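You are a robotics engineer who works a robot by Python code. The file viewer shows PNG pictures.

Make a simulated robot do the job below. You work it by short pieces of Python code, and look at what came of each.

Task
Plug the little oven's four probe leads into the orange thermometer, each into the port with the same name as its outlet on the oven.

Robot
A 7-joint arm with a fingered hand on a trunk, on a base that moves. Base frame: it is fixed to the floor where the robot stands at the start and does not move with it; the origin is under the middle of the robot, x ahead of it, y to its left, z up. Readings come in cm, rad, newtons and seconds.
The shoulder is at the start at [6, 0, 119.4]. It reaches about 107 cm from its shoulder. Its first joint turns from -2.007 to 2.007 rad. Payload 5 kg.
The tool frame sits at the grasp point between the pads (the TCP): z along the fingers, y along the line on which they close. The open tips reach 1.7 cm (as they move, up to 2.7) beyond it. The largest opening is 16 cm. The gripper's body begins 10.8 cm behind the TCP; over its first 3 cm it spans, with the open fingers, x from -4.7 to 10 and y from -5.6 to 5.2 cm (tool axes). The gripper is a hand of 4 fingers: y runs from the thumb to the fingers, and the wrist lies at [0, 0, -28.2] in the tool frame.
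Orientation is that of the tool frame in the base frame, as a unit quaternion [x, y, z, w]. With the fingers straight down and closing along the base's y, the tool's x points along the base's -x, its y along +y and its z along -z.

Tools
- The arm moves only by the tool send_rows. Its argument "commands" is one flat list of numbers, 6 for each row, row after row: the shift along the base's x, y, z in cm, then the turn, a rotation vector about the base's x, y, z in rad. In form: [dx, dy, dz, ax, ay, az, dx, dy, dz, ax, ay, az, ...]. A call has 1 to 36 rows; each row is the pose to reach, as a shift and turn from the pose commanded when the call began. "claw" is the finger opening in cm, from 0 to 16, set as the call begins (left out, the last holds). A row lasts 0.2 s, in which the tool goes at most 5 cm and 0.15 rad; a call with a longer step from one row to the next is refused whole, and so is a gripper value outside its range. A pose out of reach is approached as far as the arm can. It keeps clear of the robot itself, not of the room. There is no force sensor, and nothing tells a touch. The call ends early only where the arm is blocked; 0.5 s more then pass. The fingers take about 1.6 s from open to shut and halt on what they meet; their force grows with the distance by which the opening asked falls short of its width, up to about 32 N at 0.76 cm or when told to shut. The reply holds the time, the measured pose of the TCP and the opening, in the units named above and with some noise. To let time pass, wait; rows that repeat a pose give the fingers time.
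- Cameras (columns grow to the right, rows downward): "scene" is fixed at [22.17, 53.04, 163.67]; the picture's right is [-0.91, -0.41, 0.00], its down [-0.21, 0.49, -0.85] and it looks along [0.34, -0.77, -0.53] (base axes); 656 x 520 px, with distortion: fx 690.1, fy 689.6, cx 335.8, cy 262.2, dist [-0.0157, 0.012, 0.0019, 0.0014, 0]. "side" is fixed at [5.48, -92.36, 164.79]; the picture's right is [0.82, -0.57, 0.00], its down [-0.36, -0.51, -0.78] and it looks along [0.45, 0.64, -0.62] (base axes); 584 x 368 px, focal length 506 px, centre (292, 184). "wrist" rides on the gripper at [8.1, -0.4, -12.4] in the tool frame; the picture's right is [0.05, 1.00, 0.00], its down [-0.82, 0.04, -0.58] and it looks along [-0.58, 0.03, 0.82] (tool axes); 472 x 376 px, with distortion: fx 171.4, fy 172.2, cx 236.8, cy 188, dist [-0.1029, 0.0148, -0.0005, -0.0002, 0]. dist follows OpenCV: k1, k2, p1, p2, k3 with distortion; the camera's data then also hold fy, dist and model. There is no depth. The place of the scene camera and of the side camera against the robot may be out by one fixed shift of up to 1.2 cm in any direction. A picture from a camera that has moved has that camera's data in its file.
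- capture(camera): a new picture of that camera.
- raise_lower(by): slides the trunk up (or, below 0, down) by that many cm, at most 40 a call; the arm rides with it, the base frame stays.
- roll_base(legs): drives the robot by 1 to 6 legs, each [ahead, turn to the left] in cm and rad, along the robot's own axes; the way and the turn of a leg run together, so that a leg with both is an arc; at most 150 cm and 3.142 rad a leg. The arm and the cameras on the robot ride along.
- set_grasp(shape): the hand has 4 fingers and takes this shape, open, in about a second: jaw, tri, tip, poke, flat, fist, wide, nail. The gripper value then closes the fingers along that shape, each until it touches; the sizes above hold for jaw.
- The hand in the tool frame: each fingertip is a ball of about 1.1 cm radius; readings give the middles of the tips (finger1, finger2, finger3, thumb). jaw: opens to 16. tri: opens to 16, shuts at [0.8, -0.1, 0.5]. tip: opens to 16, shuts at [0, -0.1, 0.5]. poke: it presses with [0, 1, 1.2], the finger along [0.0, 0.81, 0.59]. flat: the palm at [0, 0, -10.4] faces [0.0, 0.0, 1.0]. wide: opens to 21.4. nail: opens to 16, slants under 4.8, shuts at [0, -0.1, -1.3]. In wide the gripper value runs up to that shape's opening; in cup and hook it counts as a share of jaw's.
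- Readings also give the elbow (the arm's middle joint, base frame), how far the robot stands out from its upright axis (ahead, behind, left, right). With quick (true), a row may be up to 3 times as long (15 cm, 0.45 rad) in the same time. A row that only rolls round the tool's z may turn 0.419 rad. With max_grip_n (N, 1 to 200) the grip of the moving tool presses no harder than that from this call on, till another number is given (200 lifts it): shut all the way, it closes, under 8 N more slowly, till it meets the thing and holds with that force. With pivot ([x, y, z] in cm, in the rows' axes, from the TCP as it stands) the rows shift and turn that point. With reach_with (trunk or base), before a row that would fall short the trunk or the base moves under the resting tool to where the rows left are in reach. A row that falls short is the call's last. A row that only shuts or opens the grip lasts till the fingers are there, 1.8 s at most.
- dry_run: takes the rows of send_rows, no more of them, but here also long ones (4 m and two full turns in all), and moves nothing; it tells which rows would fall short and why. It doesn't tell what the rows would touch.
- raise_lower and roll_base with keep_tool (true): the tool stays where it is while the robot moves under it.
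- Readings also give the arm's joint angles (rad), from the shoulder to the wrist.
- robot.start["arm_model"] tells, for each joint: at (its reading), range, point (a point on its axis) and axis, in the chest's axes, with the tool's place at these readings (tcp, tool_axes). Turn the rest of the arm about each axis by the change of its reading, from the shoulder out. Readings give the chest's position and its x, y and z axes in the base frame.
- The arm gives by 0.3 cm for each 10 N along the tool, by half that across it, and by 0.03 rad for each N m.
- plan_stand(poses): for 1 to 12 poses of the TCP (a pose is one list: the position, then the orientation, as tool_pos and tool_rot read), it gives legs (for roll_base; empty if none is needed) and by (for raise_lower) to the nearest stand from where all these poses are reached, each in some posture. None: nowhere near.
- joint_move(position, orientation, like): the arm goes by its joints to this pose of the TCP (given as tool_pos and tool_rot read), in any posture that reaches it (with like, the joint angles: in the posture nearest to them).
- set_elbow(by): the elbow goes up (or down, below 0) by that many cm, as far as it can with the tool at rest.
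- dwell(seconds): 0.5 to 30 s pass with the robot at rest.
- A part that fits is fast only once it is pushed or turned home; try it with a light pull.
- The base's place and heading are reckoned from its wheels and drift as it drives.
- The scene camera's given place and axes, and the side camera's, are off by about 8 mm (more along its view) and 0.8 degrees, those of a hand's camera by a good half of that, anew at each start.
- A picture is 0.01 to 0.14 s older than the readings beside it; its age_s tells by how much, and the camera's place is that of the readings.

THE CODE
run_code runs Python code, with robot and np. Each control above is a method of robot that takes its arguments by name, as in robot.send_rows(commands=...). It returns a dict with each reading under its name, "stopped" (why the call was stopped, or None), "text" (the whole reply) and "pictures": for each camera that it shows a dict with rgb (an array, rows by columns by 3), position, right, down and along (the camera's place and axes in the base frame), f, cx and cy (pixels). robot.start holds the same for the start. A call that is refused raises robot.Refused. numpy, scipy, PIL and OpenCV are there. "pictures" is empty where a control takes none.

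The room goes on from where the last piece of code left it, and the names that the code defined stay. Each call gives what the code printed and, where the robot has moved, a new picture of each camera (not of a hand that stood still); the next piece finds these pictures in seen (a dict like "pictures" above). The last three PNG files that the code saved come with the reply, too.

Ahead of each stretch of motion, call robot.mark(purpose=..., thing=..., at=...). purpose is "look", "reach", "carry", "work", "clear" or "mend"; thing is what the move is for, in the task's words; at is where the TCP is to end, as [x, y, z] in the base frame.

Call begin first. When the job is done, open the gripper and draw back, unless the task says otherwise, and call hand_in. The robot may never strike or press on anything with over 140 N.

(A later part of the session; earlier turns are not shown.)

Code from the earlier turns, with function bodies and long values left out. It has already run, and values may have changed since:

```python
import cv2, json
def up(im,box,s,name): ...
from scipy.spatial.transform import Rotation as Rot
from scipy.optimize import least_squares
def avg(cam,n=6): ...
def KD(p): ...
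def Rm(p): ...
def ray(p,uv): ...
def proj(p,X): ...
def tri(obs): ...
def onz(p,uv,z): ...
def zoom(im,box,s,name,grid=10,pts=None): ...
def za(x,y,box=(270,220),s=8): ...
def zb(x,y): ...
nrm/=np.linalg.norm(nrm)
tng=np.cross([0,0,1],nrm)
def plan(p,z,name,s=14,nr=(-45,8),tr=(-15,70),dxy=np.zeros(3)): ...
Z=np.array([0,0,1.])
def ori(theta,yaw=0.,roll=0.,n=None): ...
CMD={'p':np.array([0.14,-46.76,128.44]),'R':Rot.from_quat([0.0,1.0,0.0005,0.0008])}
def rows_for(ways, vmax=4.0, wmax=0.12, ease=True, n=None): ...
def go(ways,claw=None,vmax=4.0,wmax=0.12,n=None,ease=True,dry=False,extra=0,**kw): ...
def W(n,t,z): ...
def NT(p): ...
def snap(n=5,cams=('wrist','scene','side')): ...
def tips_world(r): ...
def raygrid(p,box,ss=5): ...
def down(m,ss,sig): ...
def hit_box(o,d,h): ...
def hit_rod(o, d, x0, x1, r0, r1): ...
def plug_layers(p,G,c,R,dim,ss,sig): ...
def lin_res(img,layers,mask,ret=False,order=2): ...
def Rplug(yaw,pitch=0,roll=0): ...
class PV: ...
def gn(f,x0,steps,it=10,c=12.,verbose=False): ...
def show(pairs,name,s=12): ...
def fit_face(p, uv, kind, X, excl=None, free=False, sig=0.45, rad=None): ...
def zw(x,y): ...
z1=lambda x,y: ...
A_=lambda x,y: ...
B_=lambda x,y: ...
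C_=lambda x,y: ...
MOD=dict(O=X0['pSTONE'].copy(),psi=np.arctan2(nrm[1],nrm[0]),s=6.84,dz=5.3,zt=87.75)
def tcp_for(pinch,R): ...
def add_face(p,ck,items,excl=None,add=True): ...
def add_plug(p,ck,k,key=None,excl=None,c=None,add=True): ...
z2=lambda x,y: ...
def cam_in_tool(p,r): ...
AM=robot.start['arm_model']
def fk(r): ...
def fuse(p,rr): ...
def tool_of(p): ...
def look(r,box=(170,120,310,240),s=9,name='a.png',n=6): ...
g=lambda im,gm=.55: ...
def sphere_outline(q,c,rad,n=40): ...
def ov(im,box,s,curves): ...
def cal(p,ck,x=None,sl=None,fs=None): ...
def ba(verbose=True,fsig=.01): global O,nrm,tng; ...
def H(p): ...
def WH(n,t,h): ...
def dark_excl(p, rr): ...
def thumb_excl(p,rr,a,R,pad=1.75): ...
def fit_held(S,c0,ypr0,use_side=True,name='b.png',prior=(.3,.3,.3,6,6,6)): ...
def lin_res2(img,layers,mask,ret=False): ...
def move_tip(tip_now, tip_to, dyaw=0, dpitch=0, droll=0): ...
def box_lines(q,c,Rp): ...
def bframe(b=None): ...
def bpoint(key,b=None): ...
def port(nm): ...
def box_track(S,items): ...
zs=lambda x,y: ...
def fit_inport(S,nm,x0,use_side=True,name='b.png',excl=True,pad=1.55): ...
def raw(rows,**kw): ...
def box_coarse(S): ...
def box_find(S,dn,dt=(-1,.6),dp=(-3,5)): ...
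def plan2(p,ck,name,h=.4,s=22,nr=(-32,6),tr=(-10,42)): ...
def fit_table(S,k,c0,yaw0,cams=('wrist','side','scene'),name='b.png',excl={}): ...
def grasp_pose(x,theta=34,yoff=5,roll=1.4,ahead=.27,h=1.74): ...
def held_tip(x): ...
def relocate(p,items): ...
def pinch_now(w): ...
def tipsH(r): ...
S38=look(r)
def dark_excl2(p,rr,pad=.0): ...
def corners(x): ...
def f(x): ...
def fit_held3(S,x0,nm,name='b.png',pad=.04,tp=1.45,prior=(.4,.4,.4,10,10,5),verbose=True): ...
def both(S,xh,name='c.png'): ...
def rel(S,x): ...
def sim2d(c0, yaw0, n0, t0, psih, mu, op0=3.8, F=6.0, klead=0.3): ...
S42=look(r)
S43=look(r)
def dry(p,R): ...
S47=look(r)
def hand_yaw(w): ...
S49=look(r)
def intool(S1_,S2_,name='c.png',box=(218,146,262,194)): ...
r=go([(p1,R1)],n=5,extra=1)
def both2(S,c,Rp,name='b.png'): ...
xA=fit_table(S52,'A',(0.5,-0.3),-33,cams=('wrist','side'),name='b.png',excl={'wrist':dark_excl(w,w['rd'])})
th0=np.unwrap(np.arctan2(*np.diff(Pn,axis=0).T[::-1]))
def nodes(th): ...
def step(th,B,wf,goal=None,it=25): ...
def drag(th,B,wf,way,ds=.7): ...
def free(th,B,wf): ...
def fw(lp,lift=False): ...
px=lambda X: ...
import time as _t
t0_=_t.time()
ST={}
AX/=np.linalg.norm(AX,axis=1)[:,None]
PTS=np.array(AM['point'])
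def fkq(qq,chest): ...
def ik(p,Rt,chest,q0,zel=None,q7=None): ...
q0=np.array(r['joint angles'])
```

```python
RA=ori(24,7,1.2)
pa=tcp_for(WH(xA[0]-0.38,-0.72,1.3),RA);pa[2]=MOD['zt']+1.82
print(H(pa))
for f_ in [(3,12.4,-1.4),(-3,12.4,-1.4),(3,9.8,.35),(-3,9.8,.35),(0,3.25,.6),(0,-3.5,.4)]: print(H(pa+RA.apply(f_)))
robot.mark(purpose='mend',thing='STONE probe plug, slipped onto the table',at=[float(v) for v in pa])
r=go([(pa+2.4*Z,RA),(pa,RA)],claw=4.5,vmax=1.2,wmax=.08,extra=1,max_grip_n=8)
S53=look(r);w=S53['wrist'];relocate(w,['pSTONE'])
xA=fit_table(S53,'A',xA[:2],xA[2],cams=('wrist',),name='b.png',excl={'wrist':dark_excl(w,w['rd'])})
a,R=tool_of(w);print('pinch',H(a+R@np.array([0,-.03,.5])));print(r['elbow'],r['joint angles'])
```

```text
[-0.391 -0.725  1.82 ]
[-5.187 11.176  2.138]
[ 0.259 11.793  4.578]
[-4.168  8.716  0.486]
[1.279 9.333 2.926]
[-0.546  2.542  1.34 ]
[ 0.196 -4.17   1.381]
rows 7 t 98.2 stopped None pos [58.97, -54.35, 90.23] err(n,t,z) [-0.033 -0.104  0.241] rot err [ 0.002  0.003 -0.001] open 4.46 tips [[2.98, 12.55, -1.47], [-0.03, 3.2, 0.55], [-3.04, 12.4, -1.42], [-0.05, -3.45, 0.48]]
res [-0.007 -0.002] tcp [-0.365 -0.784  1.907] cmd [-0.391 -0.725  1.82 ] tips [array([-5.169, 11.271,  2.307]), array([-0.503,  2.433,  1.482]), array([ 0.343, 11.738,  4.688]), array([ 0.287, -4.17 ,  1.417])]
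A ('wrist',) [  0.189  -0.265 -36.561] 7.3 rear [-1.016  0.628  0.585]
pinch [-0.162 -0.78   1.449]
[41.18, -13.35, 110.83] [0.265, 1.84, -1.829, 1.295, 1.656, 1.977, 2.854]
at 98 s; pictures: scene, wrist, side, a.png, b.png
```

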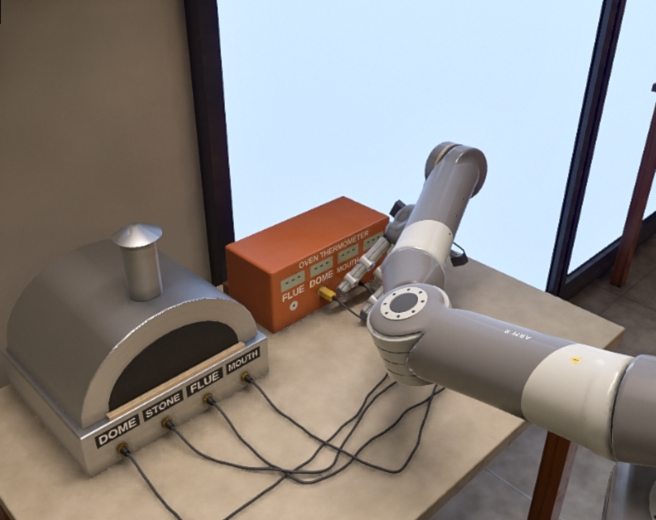

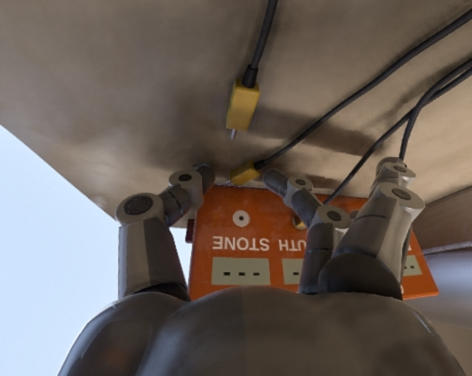

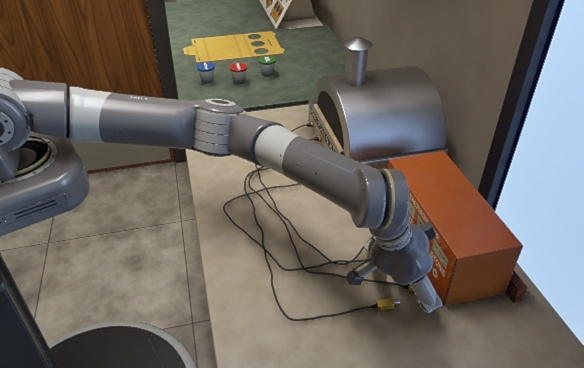

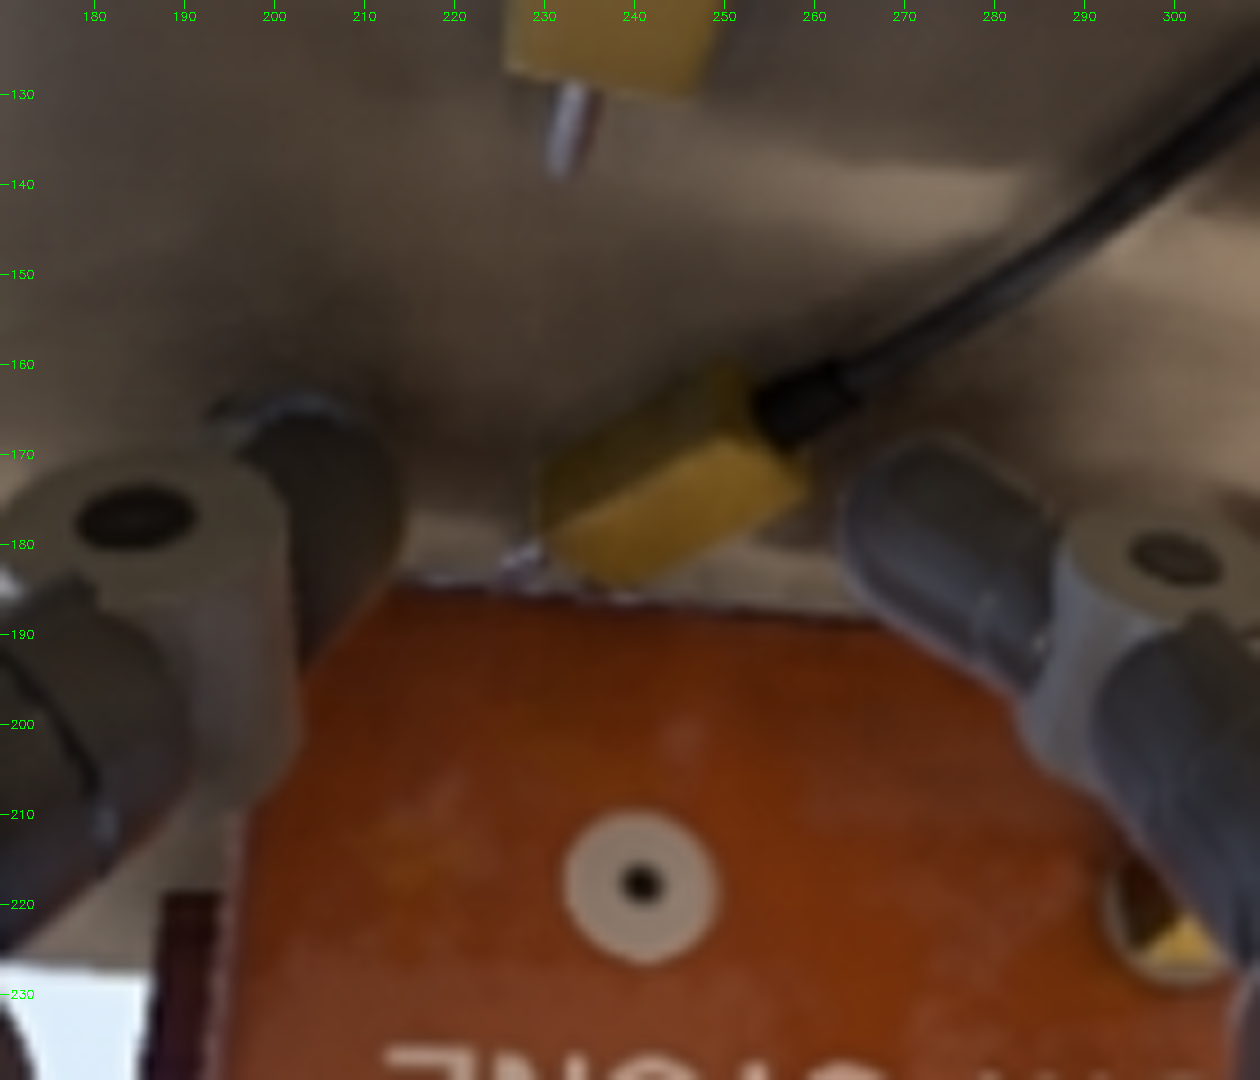

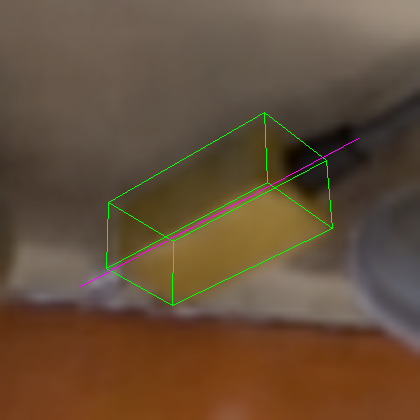

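```python
r=go([(CMD['p']+0.05*nrm+0.15*tng,None)],claw=0,max_grip_n=8,n=2,extra=4)
S54=look(r);w=S54['wrist'];relocate(w,['pSTONE'])
xA=fit_table(S54,'A',[0,-.6],-8,cams=('wrist',),name='b.png',excl={'wrist':dark_excl2(w,w['rd'],.05)})
rel(S54,[xA[0],xA[1],.585,xA[2],0,0]);print('hand yaw',hand_yaw(w))
```

```text
rows 6 t 101.0 stopped None pos [59.04, -54.05, 90.16] err(n,t,z) [-0.124  0.052  0.171] rot err [0.002 0.003 0.001] open 1.23 tips [[3.01, 10.76, -0.17], [0.04, 1.31, 0.47], [-2.95, 9.89, 0.31], [0.01, -1.98, 0.39]]
res [-0.021  0.017] tcp [-0.413 -0.658  1.91 ] cmd [-0.341 -0.575  1.82 ] tips [array([-4.538,  9.693,  1.072]), array([-0.423,  0.67 ,  1.491]), array([1.177, 9.483, 3.024]), array([-0.023, -2.597,  1.508])]
A ('wrist',) [ 0.304 -0.5    0.293] 7.8 rear [-1.196 -0.508  0.585]
  ball 1 ahead of rear 0.87 lat 1.19 above top 0.22
  ball 3 ahead of rear 1.18 lat -2.09 above top 0.32
hand yaw 7.0558475799274385
at 101 s; pictures: scene, wrist, side, a.png, b.png
```

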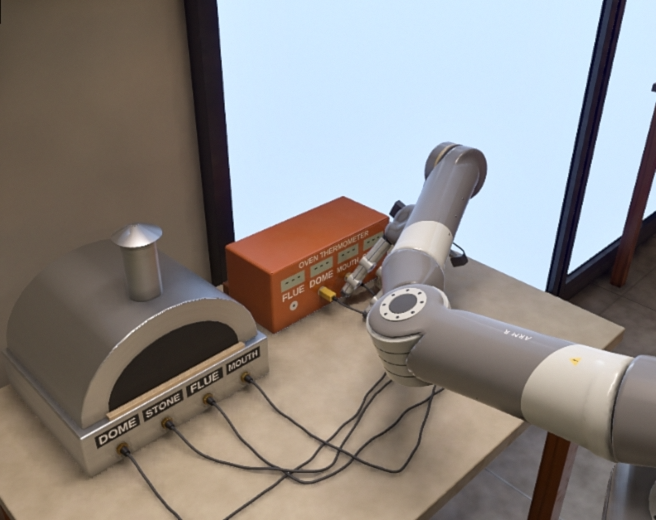

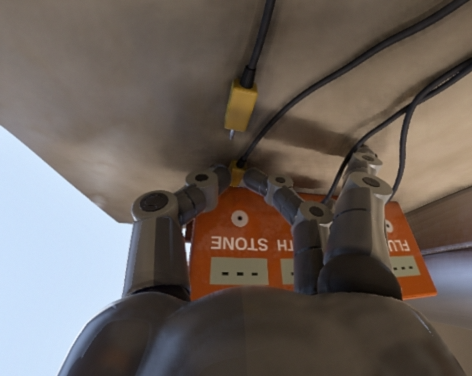

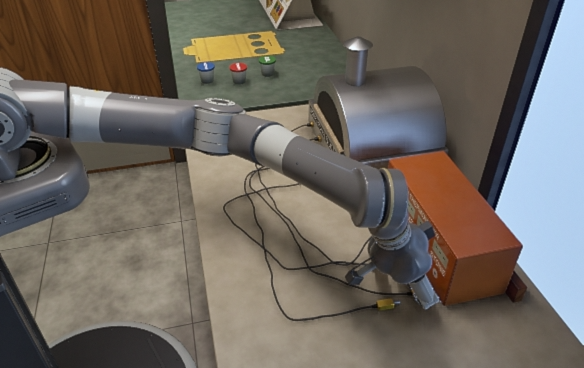

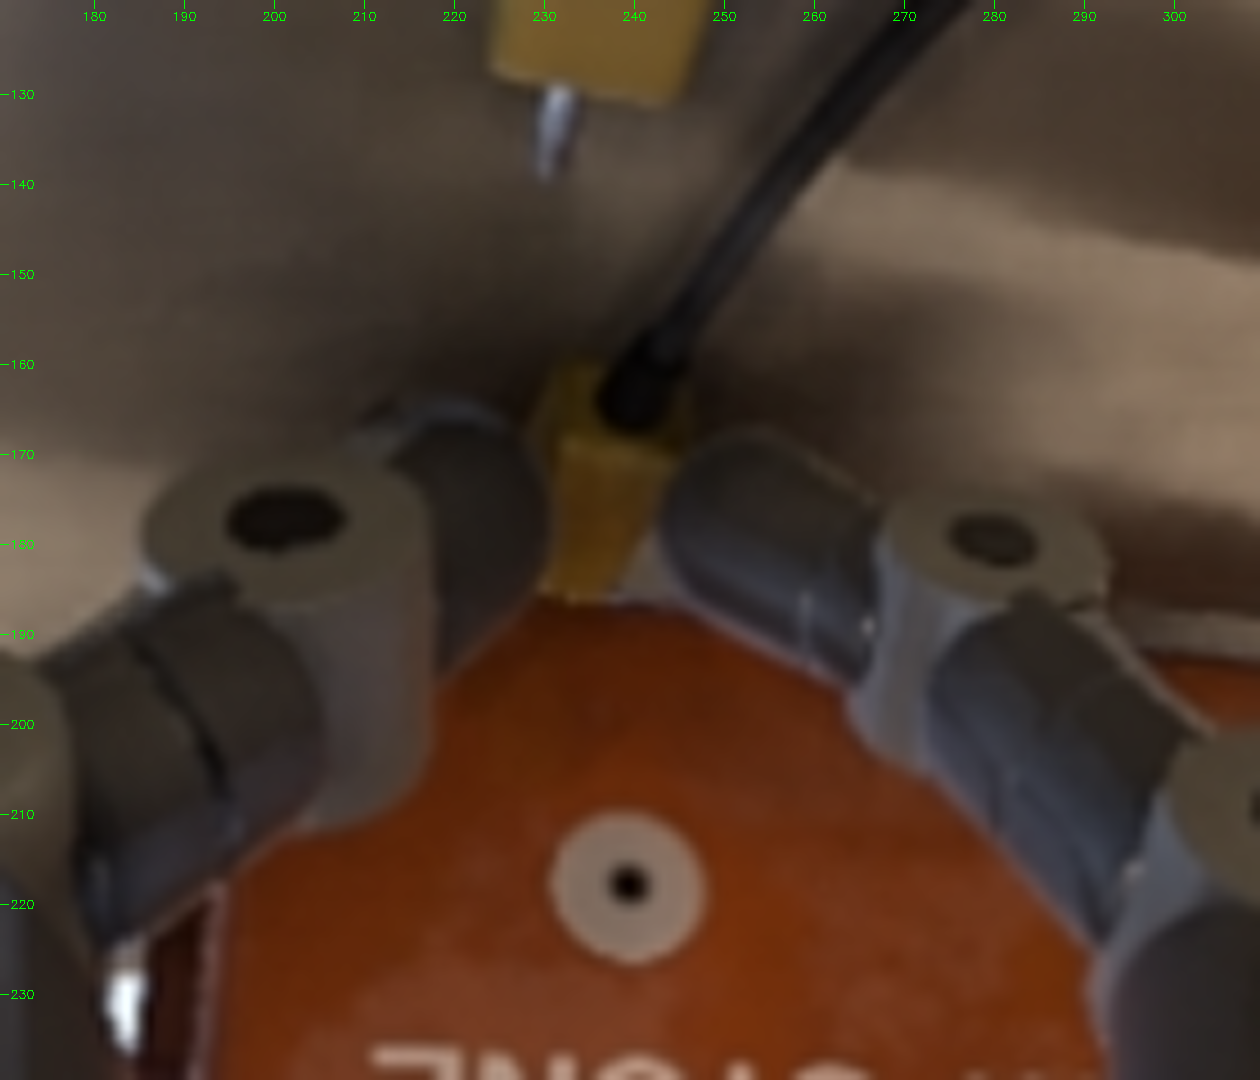

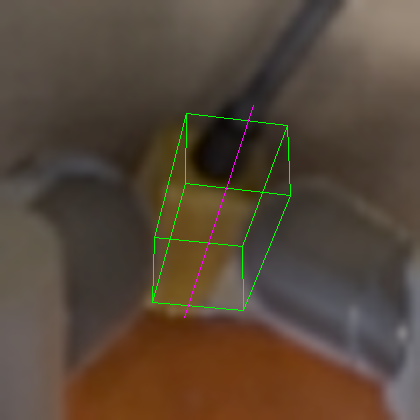

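```python
def at_pinch(n_,t_,h_,R_):
    p=tcp_for(WH(n_,t_,1.3),R_);p[2]=MOD['zt']+h_;return p,R_
ways=[at_pinch(-2.2,1.0,1.82,ori(24,10,1.6)),at_pinch(-4.4,2.9,1.82,ori(24,9,1.6)),at_pinch(-9.2,4.3,1.82,ori(24,3,1.6))]
robot.mark(purpose='mend',thing='STONE probe plug: slide it to where it lies straight',at=[float(v) for v in ways[-1][0]])
r=go(ways,vmax=1.6,extra=1)
S55=look(r);w=S55['wrist'];relocate(w,['pSTONE','d4'])
xA=fit_table(S55,'A',[-8.8,4.15],-11,cams=('wrist',),name='b.png',excl={'wrist':dark_excl2(w,w['rd'],.05)})
rel(S55,[xA[0],xA[1],.585,xA[2],0,0]);print('hand yaw',hand_yaw(w),r['elbow'],r['joint angles'])
plan2(S55['side'],'side','c.png',h=0.3,nr=(-35,8),tr=(-10,45))
```

```text
rows 11 t 103.7 stopped None pos [52.55, -46.28, 90.11] err(n,t,z) [0.116 0.135 0.121] rot err [ 0.004 -0.002 -0.006] open 1.07 tips [[3.04, 9.93, 0.17], [0.03, 1.33, 0.62], [-2.95, 9.89, 0.31], [0.01, -1.98, 0.39]]
res [ 0.345  0.059 -4.673 -0.067] tcp [-9.269  4.296  1.937] cmd [-9.404  4.307  1.82 ] tips [array([-12.433,  14.126,   0.83 ]), array([-9.107,  5.65 ,  1.395]), array([-6.9  , 14.275,  3.126]), array([-9.031,  2.335,  1.52 ])]
A ('wrist',) [ -8.496   3.986 -10.295] 7.3 rear [-9.971  4.254  0.585]
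  ball 1 ahead of rear 0.62 lat 1.53 above top 0.26
  ball 3 ahead of rear 1.29 lat -1.71 above top 0.33
hand yaw 2.618801610141804 [42.99, -4.81, 108.54] [0.024, 1.895, -1.749, 1.742, 1.548, 2.145, 2.669]
at 104 s; pictures: scene, wrist, side, a.png, b.png, c.png
```

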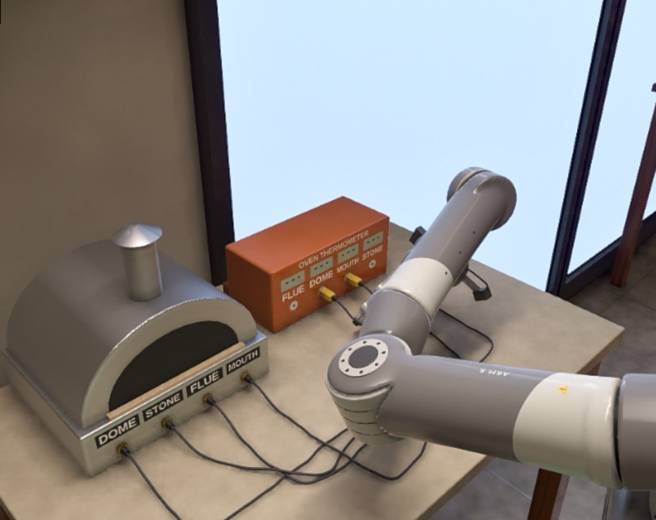

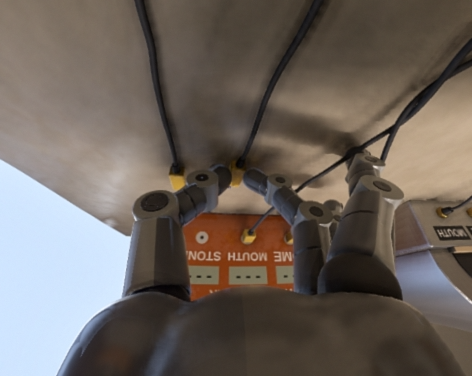

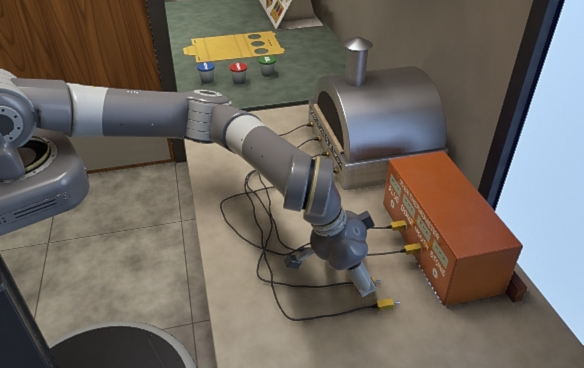

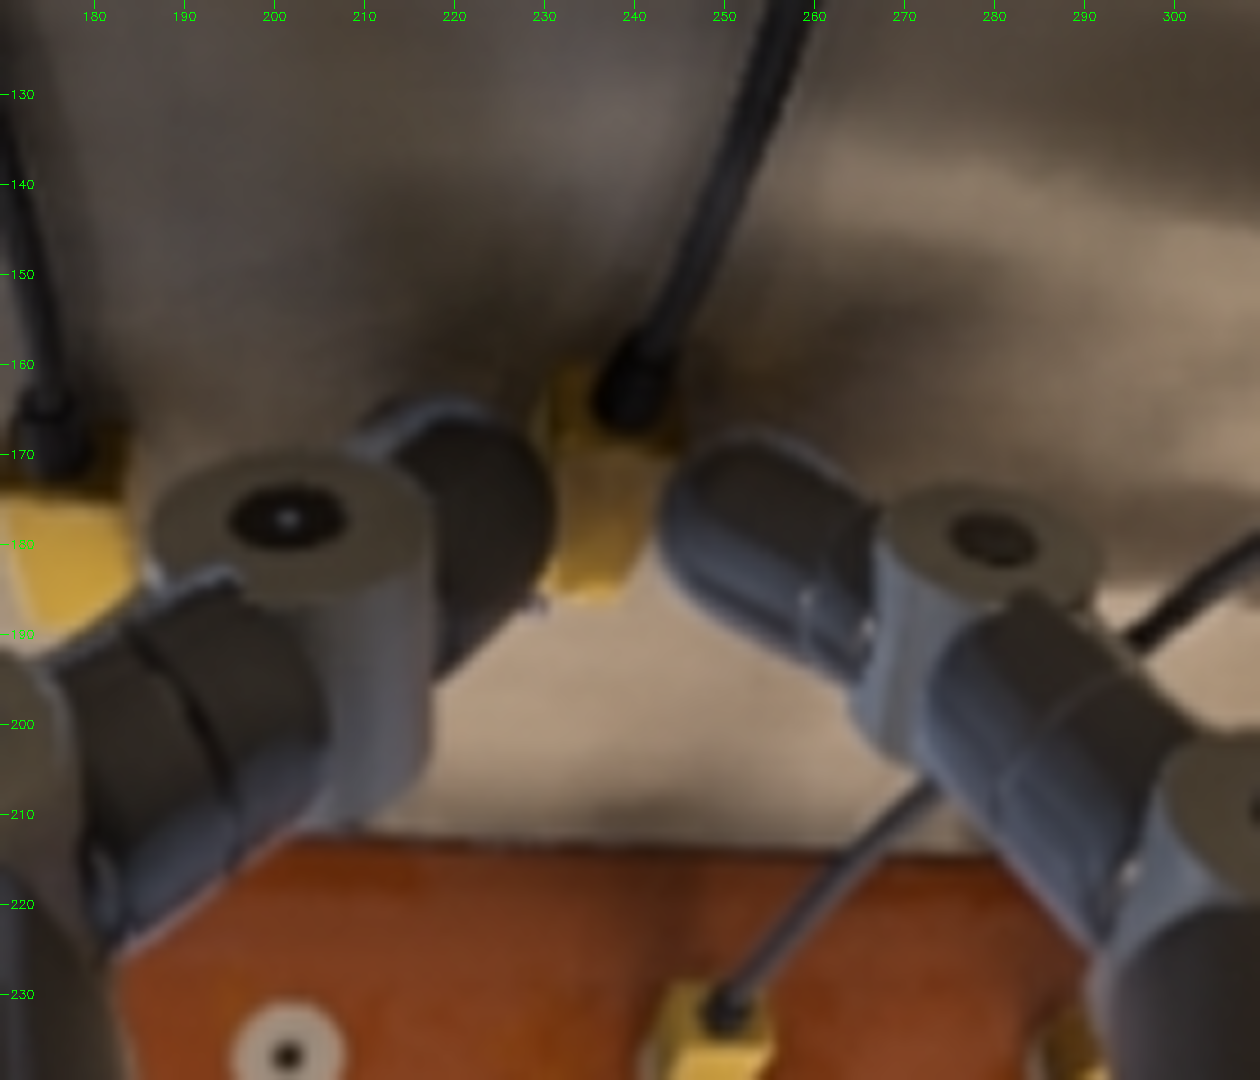

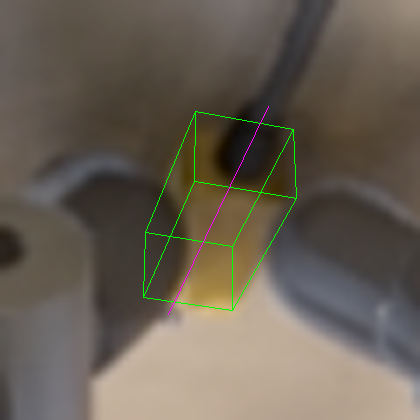

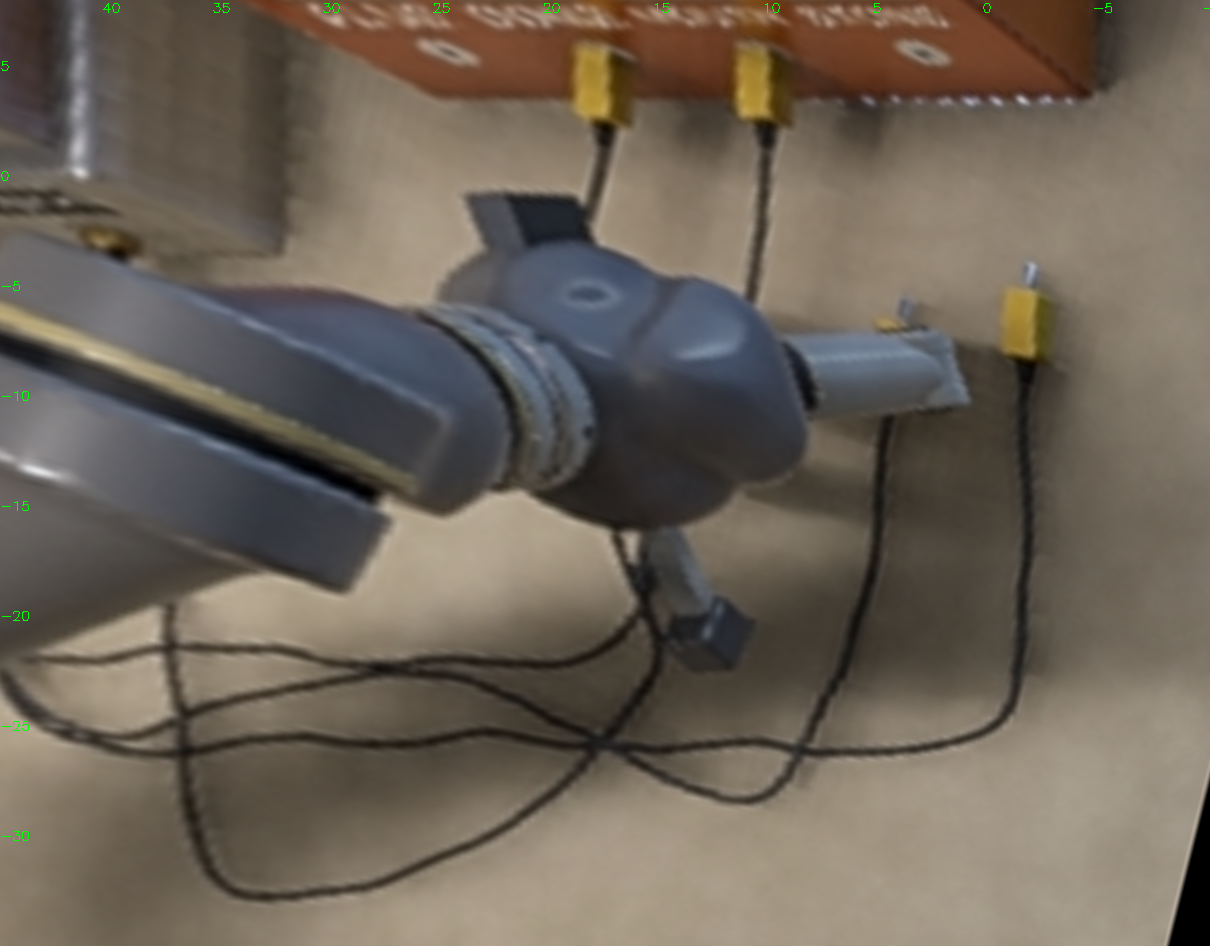

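```python
p1,R1=at_pinch(-9.38,4.1,1.74,ori(21,-8,0.8))
robot.mark(purpose='reach',thing='STONE probe plug',at=[float(v) for v in p1])
d_=np.r_[p1-CMD['p'],(R1*CMD['R'].inv()).as_rotvec()]
r=raw([d_*k for k in (0,0.1,.5,.9,1,1)],claw=2.2)
S56=look(r);w=S56['wrist'];relocate(w,['pSTONE','d3'])
xA=fit_table(S56,'A',xA[:2],-9,cams=('wrist',),name='b.png',excl={'wrist':dark_excl2(w,w['rd'],.05)})
rel(S56,[xA[0],xA[1],.585,xA[2],0,0]);print('hand yaw',hand_yaw(w),r['elbow'],r['joint angles'])
```

```text
t 106.2 None err [ 0.042 -0.048  0.301] open 2.1 [[2.96, 12.55, -1.52], [0.02, 2.19, 0.72], [-2.99, 12.36, -1.53], [-0.05, -2.51, 0.47]]
res [ 0.02  -0.736 -0.016  0.378] tcp [-9.516  4.073  2.02 ] cmd [-9.554  4.148  1.74 ] tips [array([-11.115,  16.951,   2.443]), array([-8.983,  6.215,  1.354]), array([-5.648, 16.007,  4.602]), array([-9.637,  1.559,  1.584])]
A ('wrist',) [-8.246  4.165 -8.445] 6.9 rear [-9.729  4.385  0.585]
  ball 1 ahead of rear 0.44 lat 1.92 above top 0.3
  ball 3 ahead of rear 0.44 lat -2.78 above top 0.44
hand yaw -7.695670136812218 [42.54, -3.43, 107.0] [-0.01, 1.937, -1.799, 1.747, 1.539, 2.082, 2.92]
at 106 s; pictures: scene, wrist, side, a.png, b.png
```

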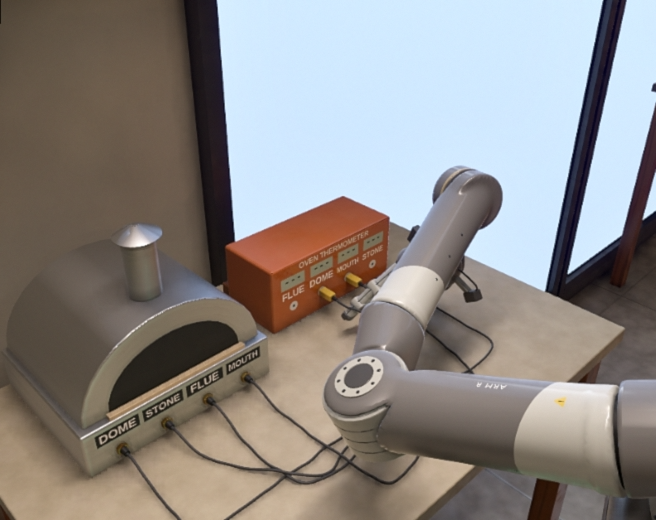

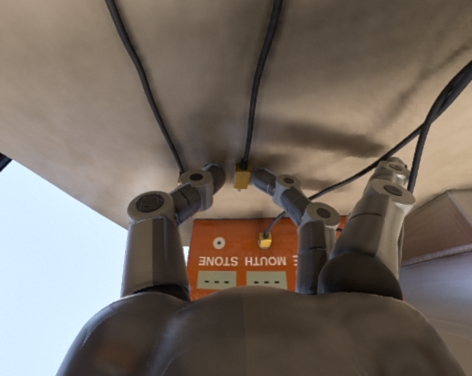

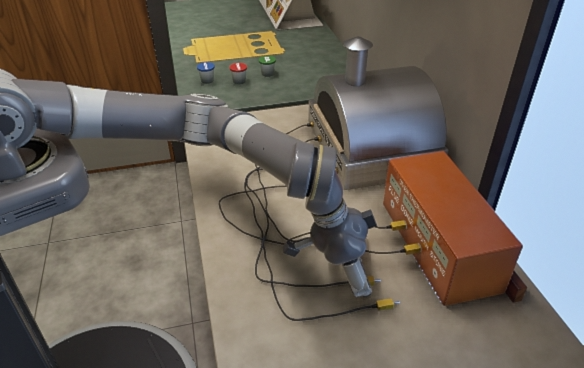

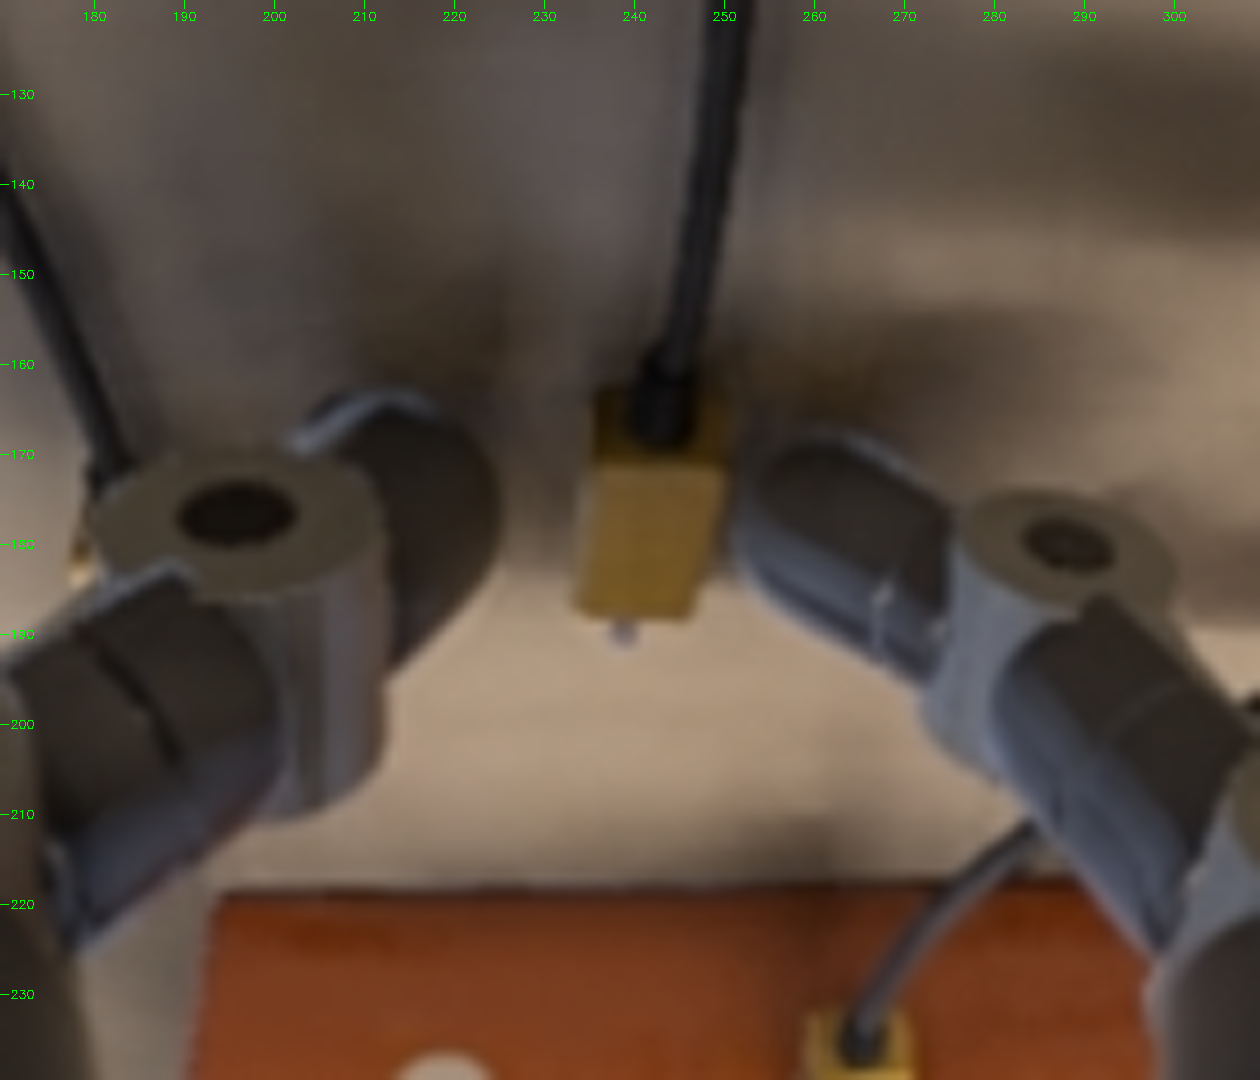

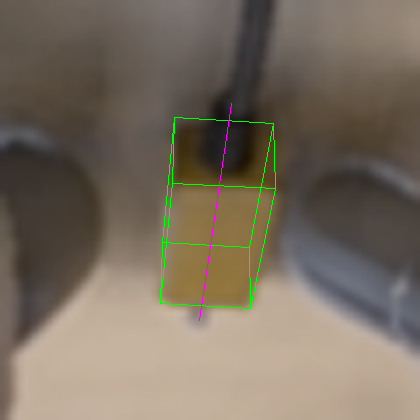

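```python
for items in (['pSTONE','d4'],['pSTONE']):
    w['slack']=np.zeros(6);relocate(w,items)
    xA=fit_table(S56,'A',xA[:2],-9,cams=('wrist',),name='b.png',excl={'wrist':dark_excl2(w,w['rd'],.05)})
    rel(S56,[xA[0],xA[1],.585,xA[2],0,0])
print(H(np.array(r['tool_pos'])),H(fk(r)[0]))
for S in (S38,S42,S43,S47,S49,S53,S55):
    rr=S['wrist']['rd'];print(rr['time_s'],H(np.array(rr['tool_pos']))[2],H(fk(rr)[0])[2],H(tool_of(S['wrist'])[0])[2],rr['chest position'])
print(r['chest position'])
zoom(S56['side']['rgb'],(330,240,420,320),12,'c.png')
```

```text
res [ 0.008 -0.121 -0.01   0.061] tcp [-9.517  4.068  1.929] cmd [-9.554  4.148  1.74 ] tips [array([-11.117,  16.946,   2.349]), array([-8.984,  6.209,  1.262]), array([-5.649, 16.003,  4.506]), array([-9.639,  1.554,  1.494])]
A ('wrist',) [-8.367  4.163 -8.452] 6.9 rear [-9.85   4.384  0.585]
  ball 1 ahead of rear 0.56 lat 1.93 above top 0.21
  ball 3 ahead of rear 0.56 lat -2.77 above top 0.35
res [-0.003 -0.037] tcp [-9.503  4.066  1.912] cmd [-9.554  4.148  1.74 ] tips [array([-11.103,  16.944,   2.333]), array([-8.971,  6.208,  1.246]), array([-5.635, 16.001,  4.49 ]), array([-9.625,  1.552,  1.478])]
A ('wrist',) [-8.383  4.167 -8.679] 7.0 rear [-9.866  4.393  0.585]
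  ball 1 ahead of rear 0.59 lat 1.93 above top 0.2
  ball 3 ahead of rear 0.6 lat -2.77 above top 0.34
[-9.512  4.1    2.041] [-9.459  4.056  2.024]
72.3 1.8609435910817353 1.9452005696857668 1.8832461805994427 [0.09, -0.0, 119.51]
82.1 1.800943591081733 2.0632114173889704 1.8332923201493259 [0.07, 0.02, 120.23]
83.6 1.820943591081729 2.106919926579181 1.802033693318009 [0.07, 0.01, 120.21]
88.9 1.9209435910817376 1.8733684919356932 1.8001788147807787 [0.03, 0.06, 119.84]
93.8 1.790943591081728 1.9306649086868788 1.8274778394343514 [0.07, 0.04, 120.22]
98.2 2.060943591081738 1.7916994049038095 1.907278951802084 [0.01, -0.02, 119.84]
103.7 1.9409435910817336 2.0808094502673242 1.9366690043531776 [-0.01, -0.07, 120.09]
[-0.02, -0.04, 120.05]
at 106 s; pictures: b.png, c.png
```

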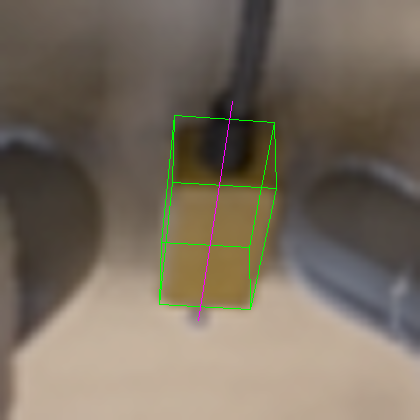

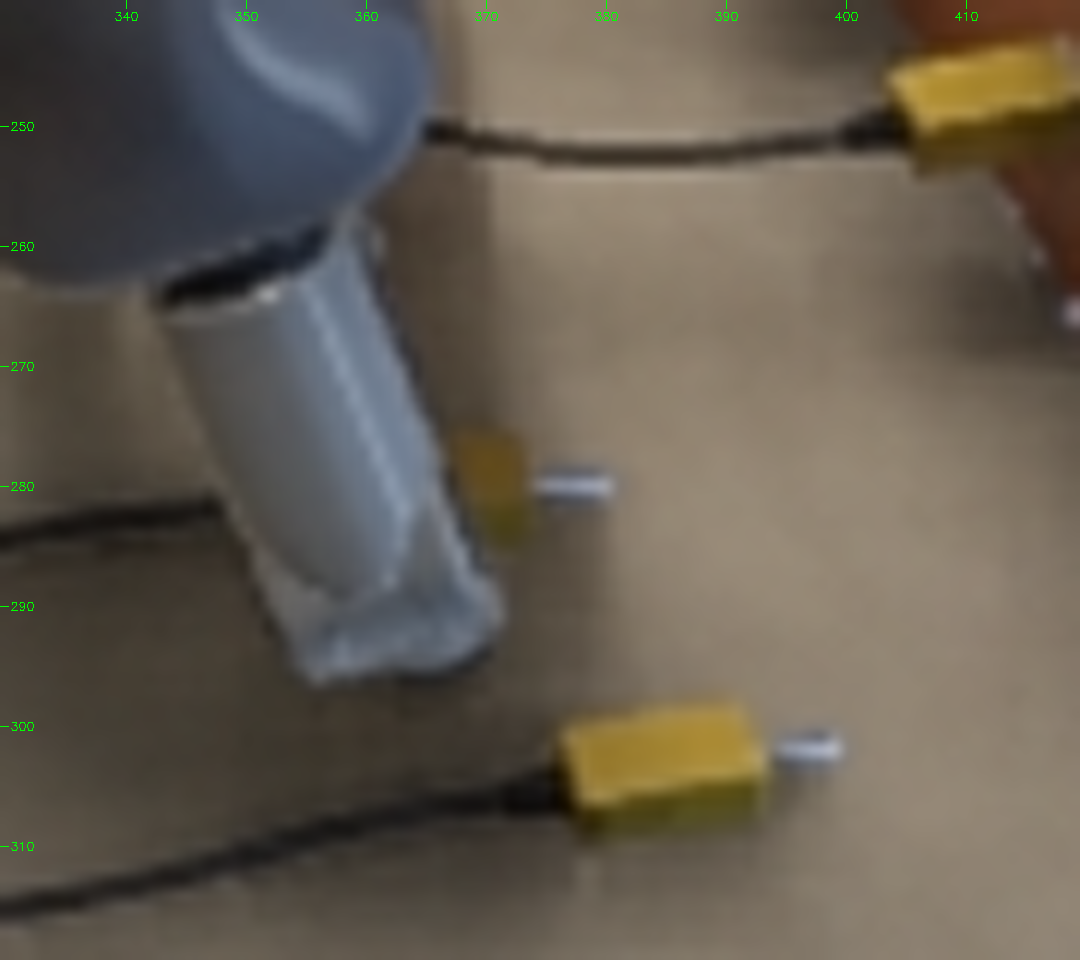

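```python
r=go([(CMD['p']+0.14*nrm+0.32*tng-0.15*Z,None)],n=2,extra=1)
S57=look(r);w=S57['wrist'];relocate(w,['pSTONE','d4'])
xA=fit_table(S57,'A',xA[:2],-9,cams=('wrist',),name='b.png',excl={'wrist':dark_excl2(w,w['rd'],.05)})
rel(S57,[xA[0],xA[1],.585,xA[2],0,0]);print('hand yaw',hand_yaw(w),r['elbow'],r['joint angles'],r['chest position'])
```

```text
rows 3 t 107.4 stopped None pos [52.27, -46.3, 89.98] err(n,t,z) [-0.129 -0.145  0.221] rot err [-0.014  0.004  0.007] open 2.28 tips [[2.96, 12.55, -1.52], [0.02, 2.19, 0.72], [-2.99, 12.36, -1.53], [0.09, -2.57, 0.57]]
res [ 0.016 -0.044 -0.038  0.078] tcp [-9.508  4.227  1.911] cmd [-9.414  4.468  1.59 ] tips [array([-11.106,  17.108,   2.214]), array([-8.977,  6.362,  1.223]), array([-5.631, 16.186,  4.362]), array([-9.733,  1.662,  1.358])]
A ('wrist',) [-8.36   4.141 -8.684] 6.2 rear [-9.843  4.367  0.585]
  ball 1 ahead of rear 0.53 lat 2.1 above top 0.17
  ball 3 ahead of rear 0.55 lat -2.66 above top 0.36
hand yaw -7.695959251161895 [42.36, -3.33, 106.9] [-0.019, 1.943, -1.801, 1.754, 1.543, 2.073, 2.93] [-0.04, -0.07, 120.04]
at 107 s; pictures: scene, wrist, side, a.png, b.png
```

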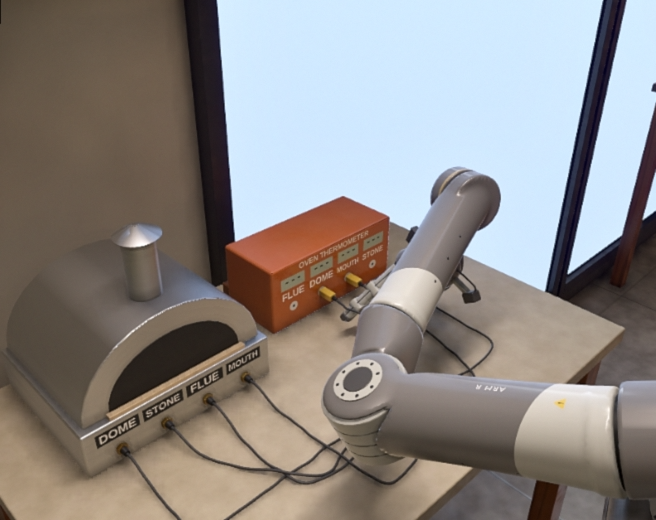

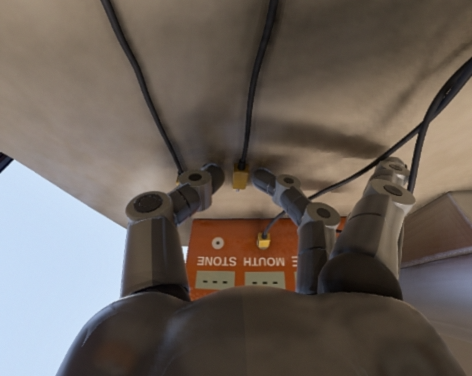

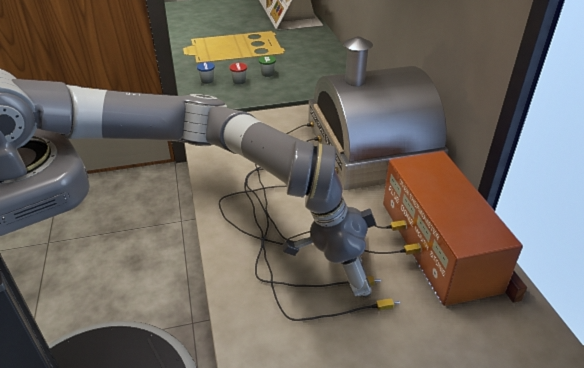

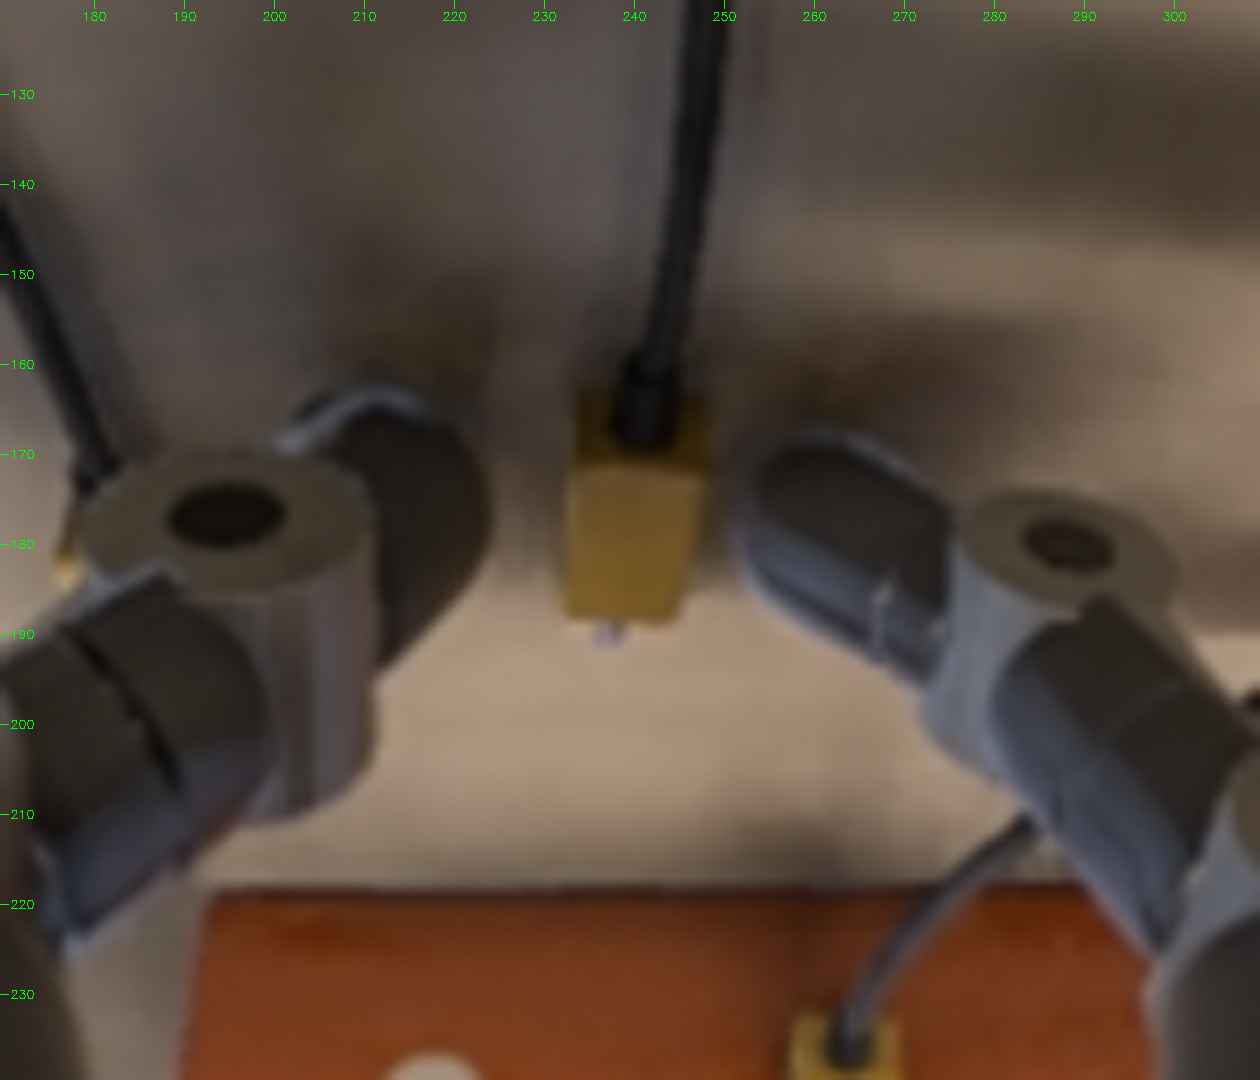

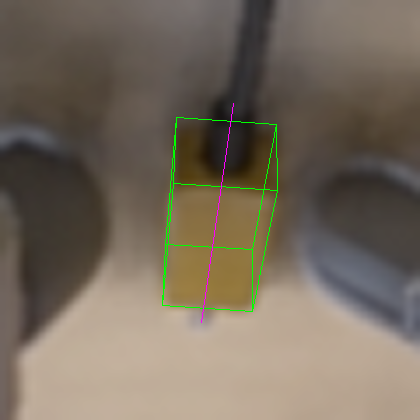

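```python
rows=[np.r_[0.03*nrm-0.1*tng+dz*Z,0,0,0] for dz in (.2,.17,.1,.08,.08)]
r=raw(rows,claw=0,max_grip_n=13)
S58=look(r);w=S58['wrist'];relocate(w,['pSTONE','d4'])
xA=fit_table(S58,'A',xA[:2],-8,cams=('wrist',),name='b.png',excl={'wrist':dark_excl2(w,w['rd'],.05)})
rel(S58,[xA[0],xA[1],.585,xA[2],0,0]);print('hand yaw',hand_yaw(w))
```

```text
t 108.9 None err [-0.148 -0.073  0.151] open 0.75 [[3.0, 10.92, -0.35], [0.0, 1.29, 0.59], [-3.0, 10.98, -0.27], [0.09, -1.83, 0.4]]
res [-0.012 -0.069 -0.015  0.036] tcp [-9.495  4.224  1.878] cmd [-9.384  4.368  1.67 ] tips [array([-10.9  ,  15.445,   1.177]), array([-9.107,  5.476,  1.334]), array([-5.321, 14.726,  3.266]), array([-9.684,  2.405,  1.463])]
A ('wrist',) [ -8.465   3.783 -10.86 ] 5.5 rear [-9.938  4.066  0.585]
  ball 1 ahead of rear 0.55 lat 1.54 above top 0.15
  ball 3 ahead of rear 0.65 lat -1.58 above top 0.31
hand yaw -7.845897548222291
at 109 s; pictures: scene, wrist, side, a.png, b.png
```

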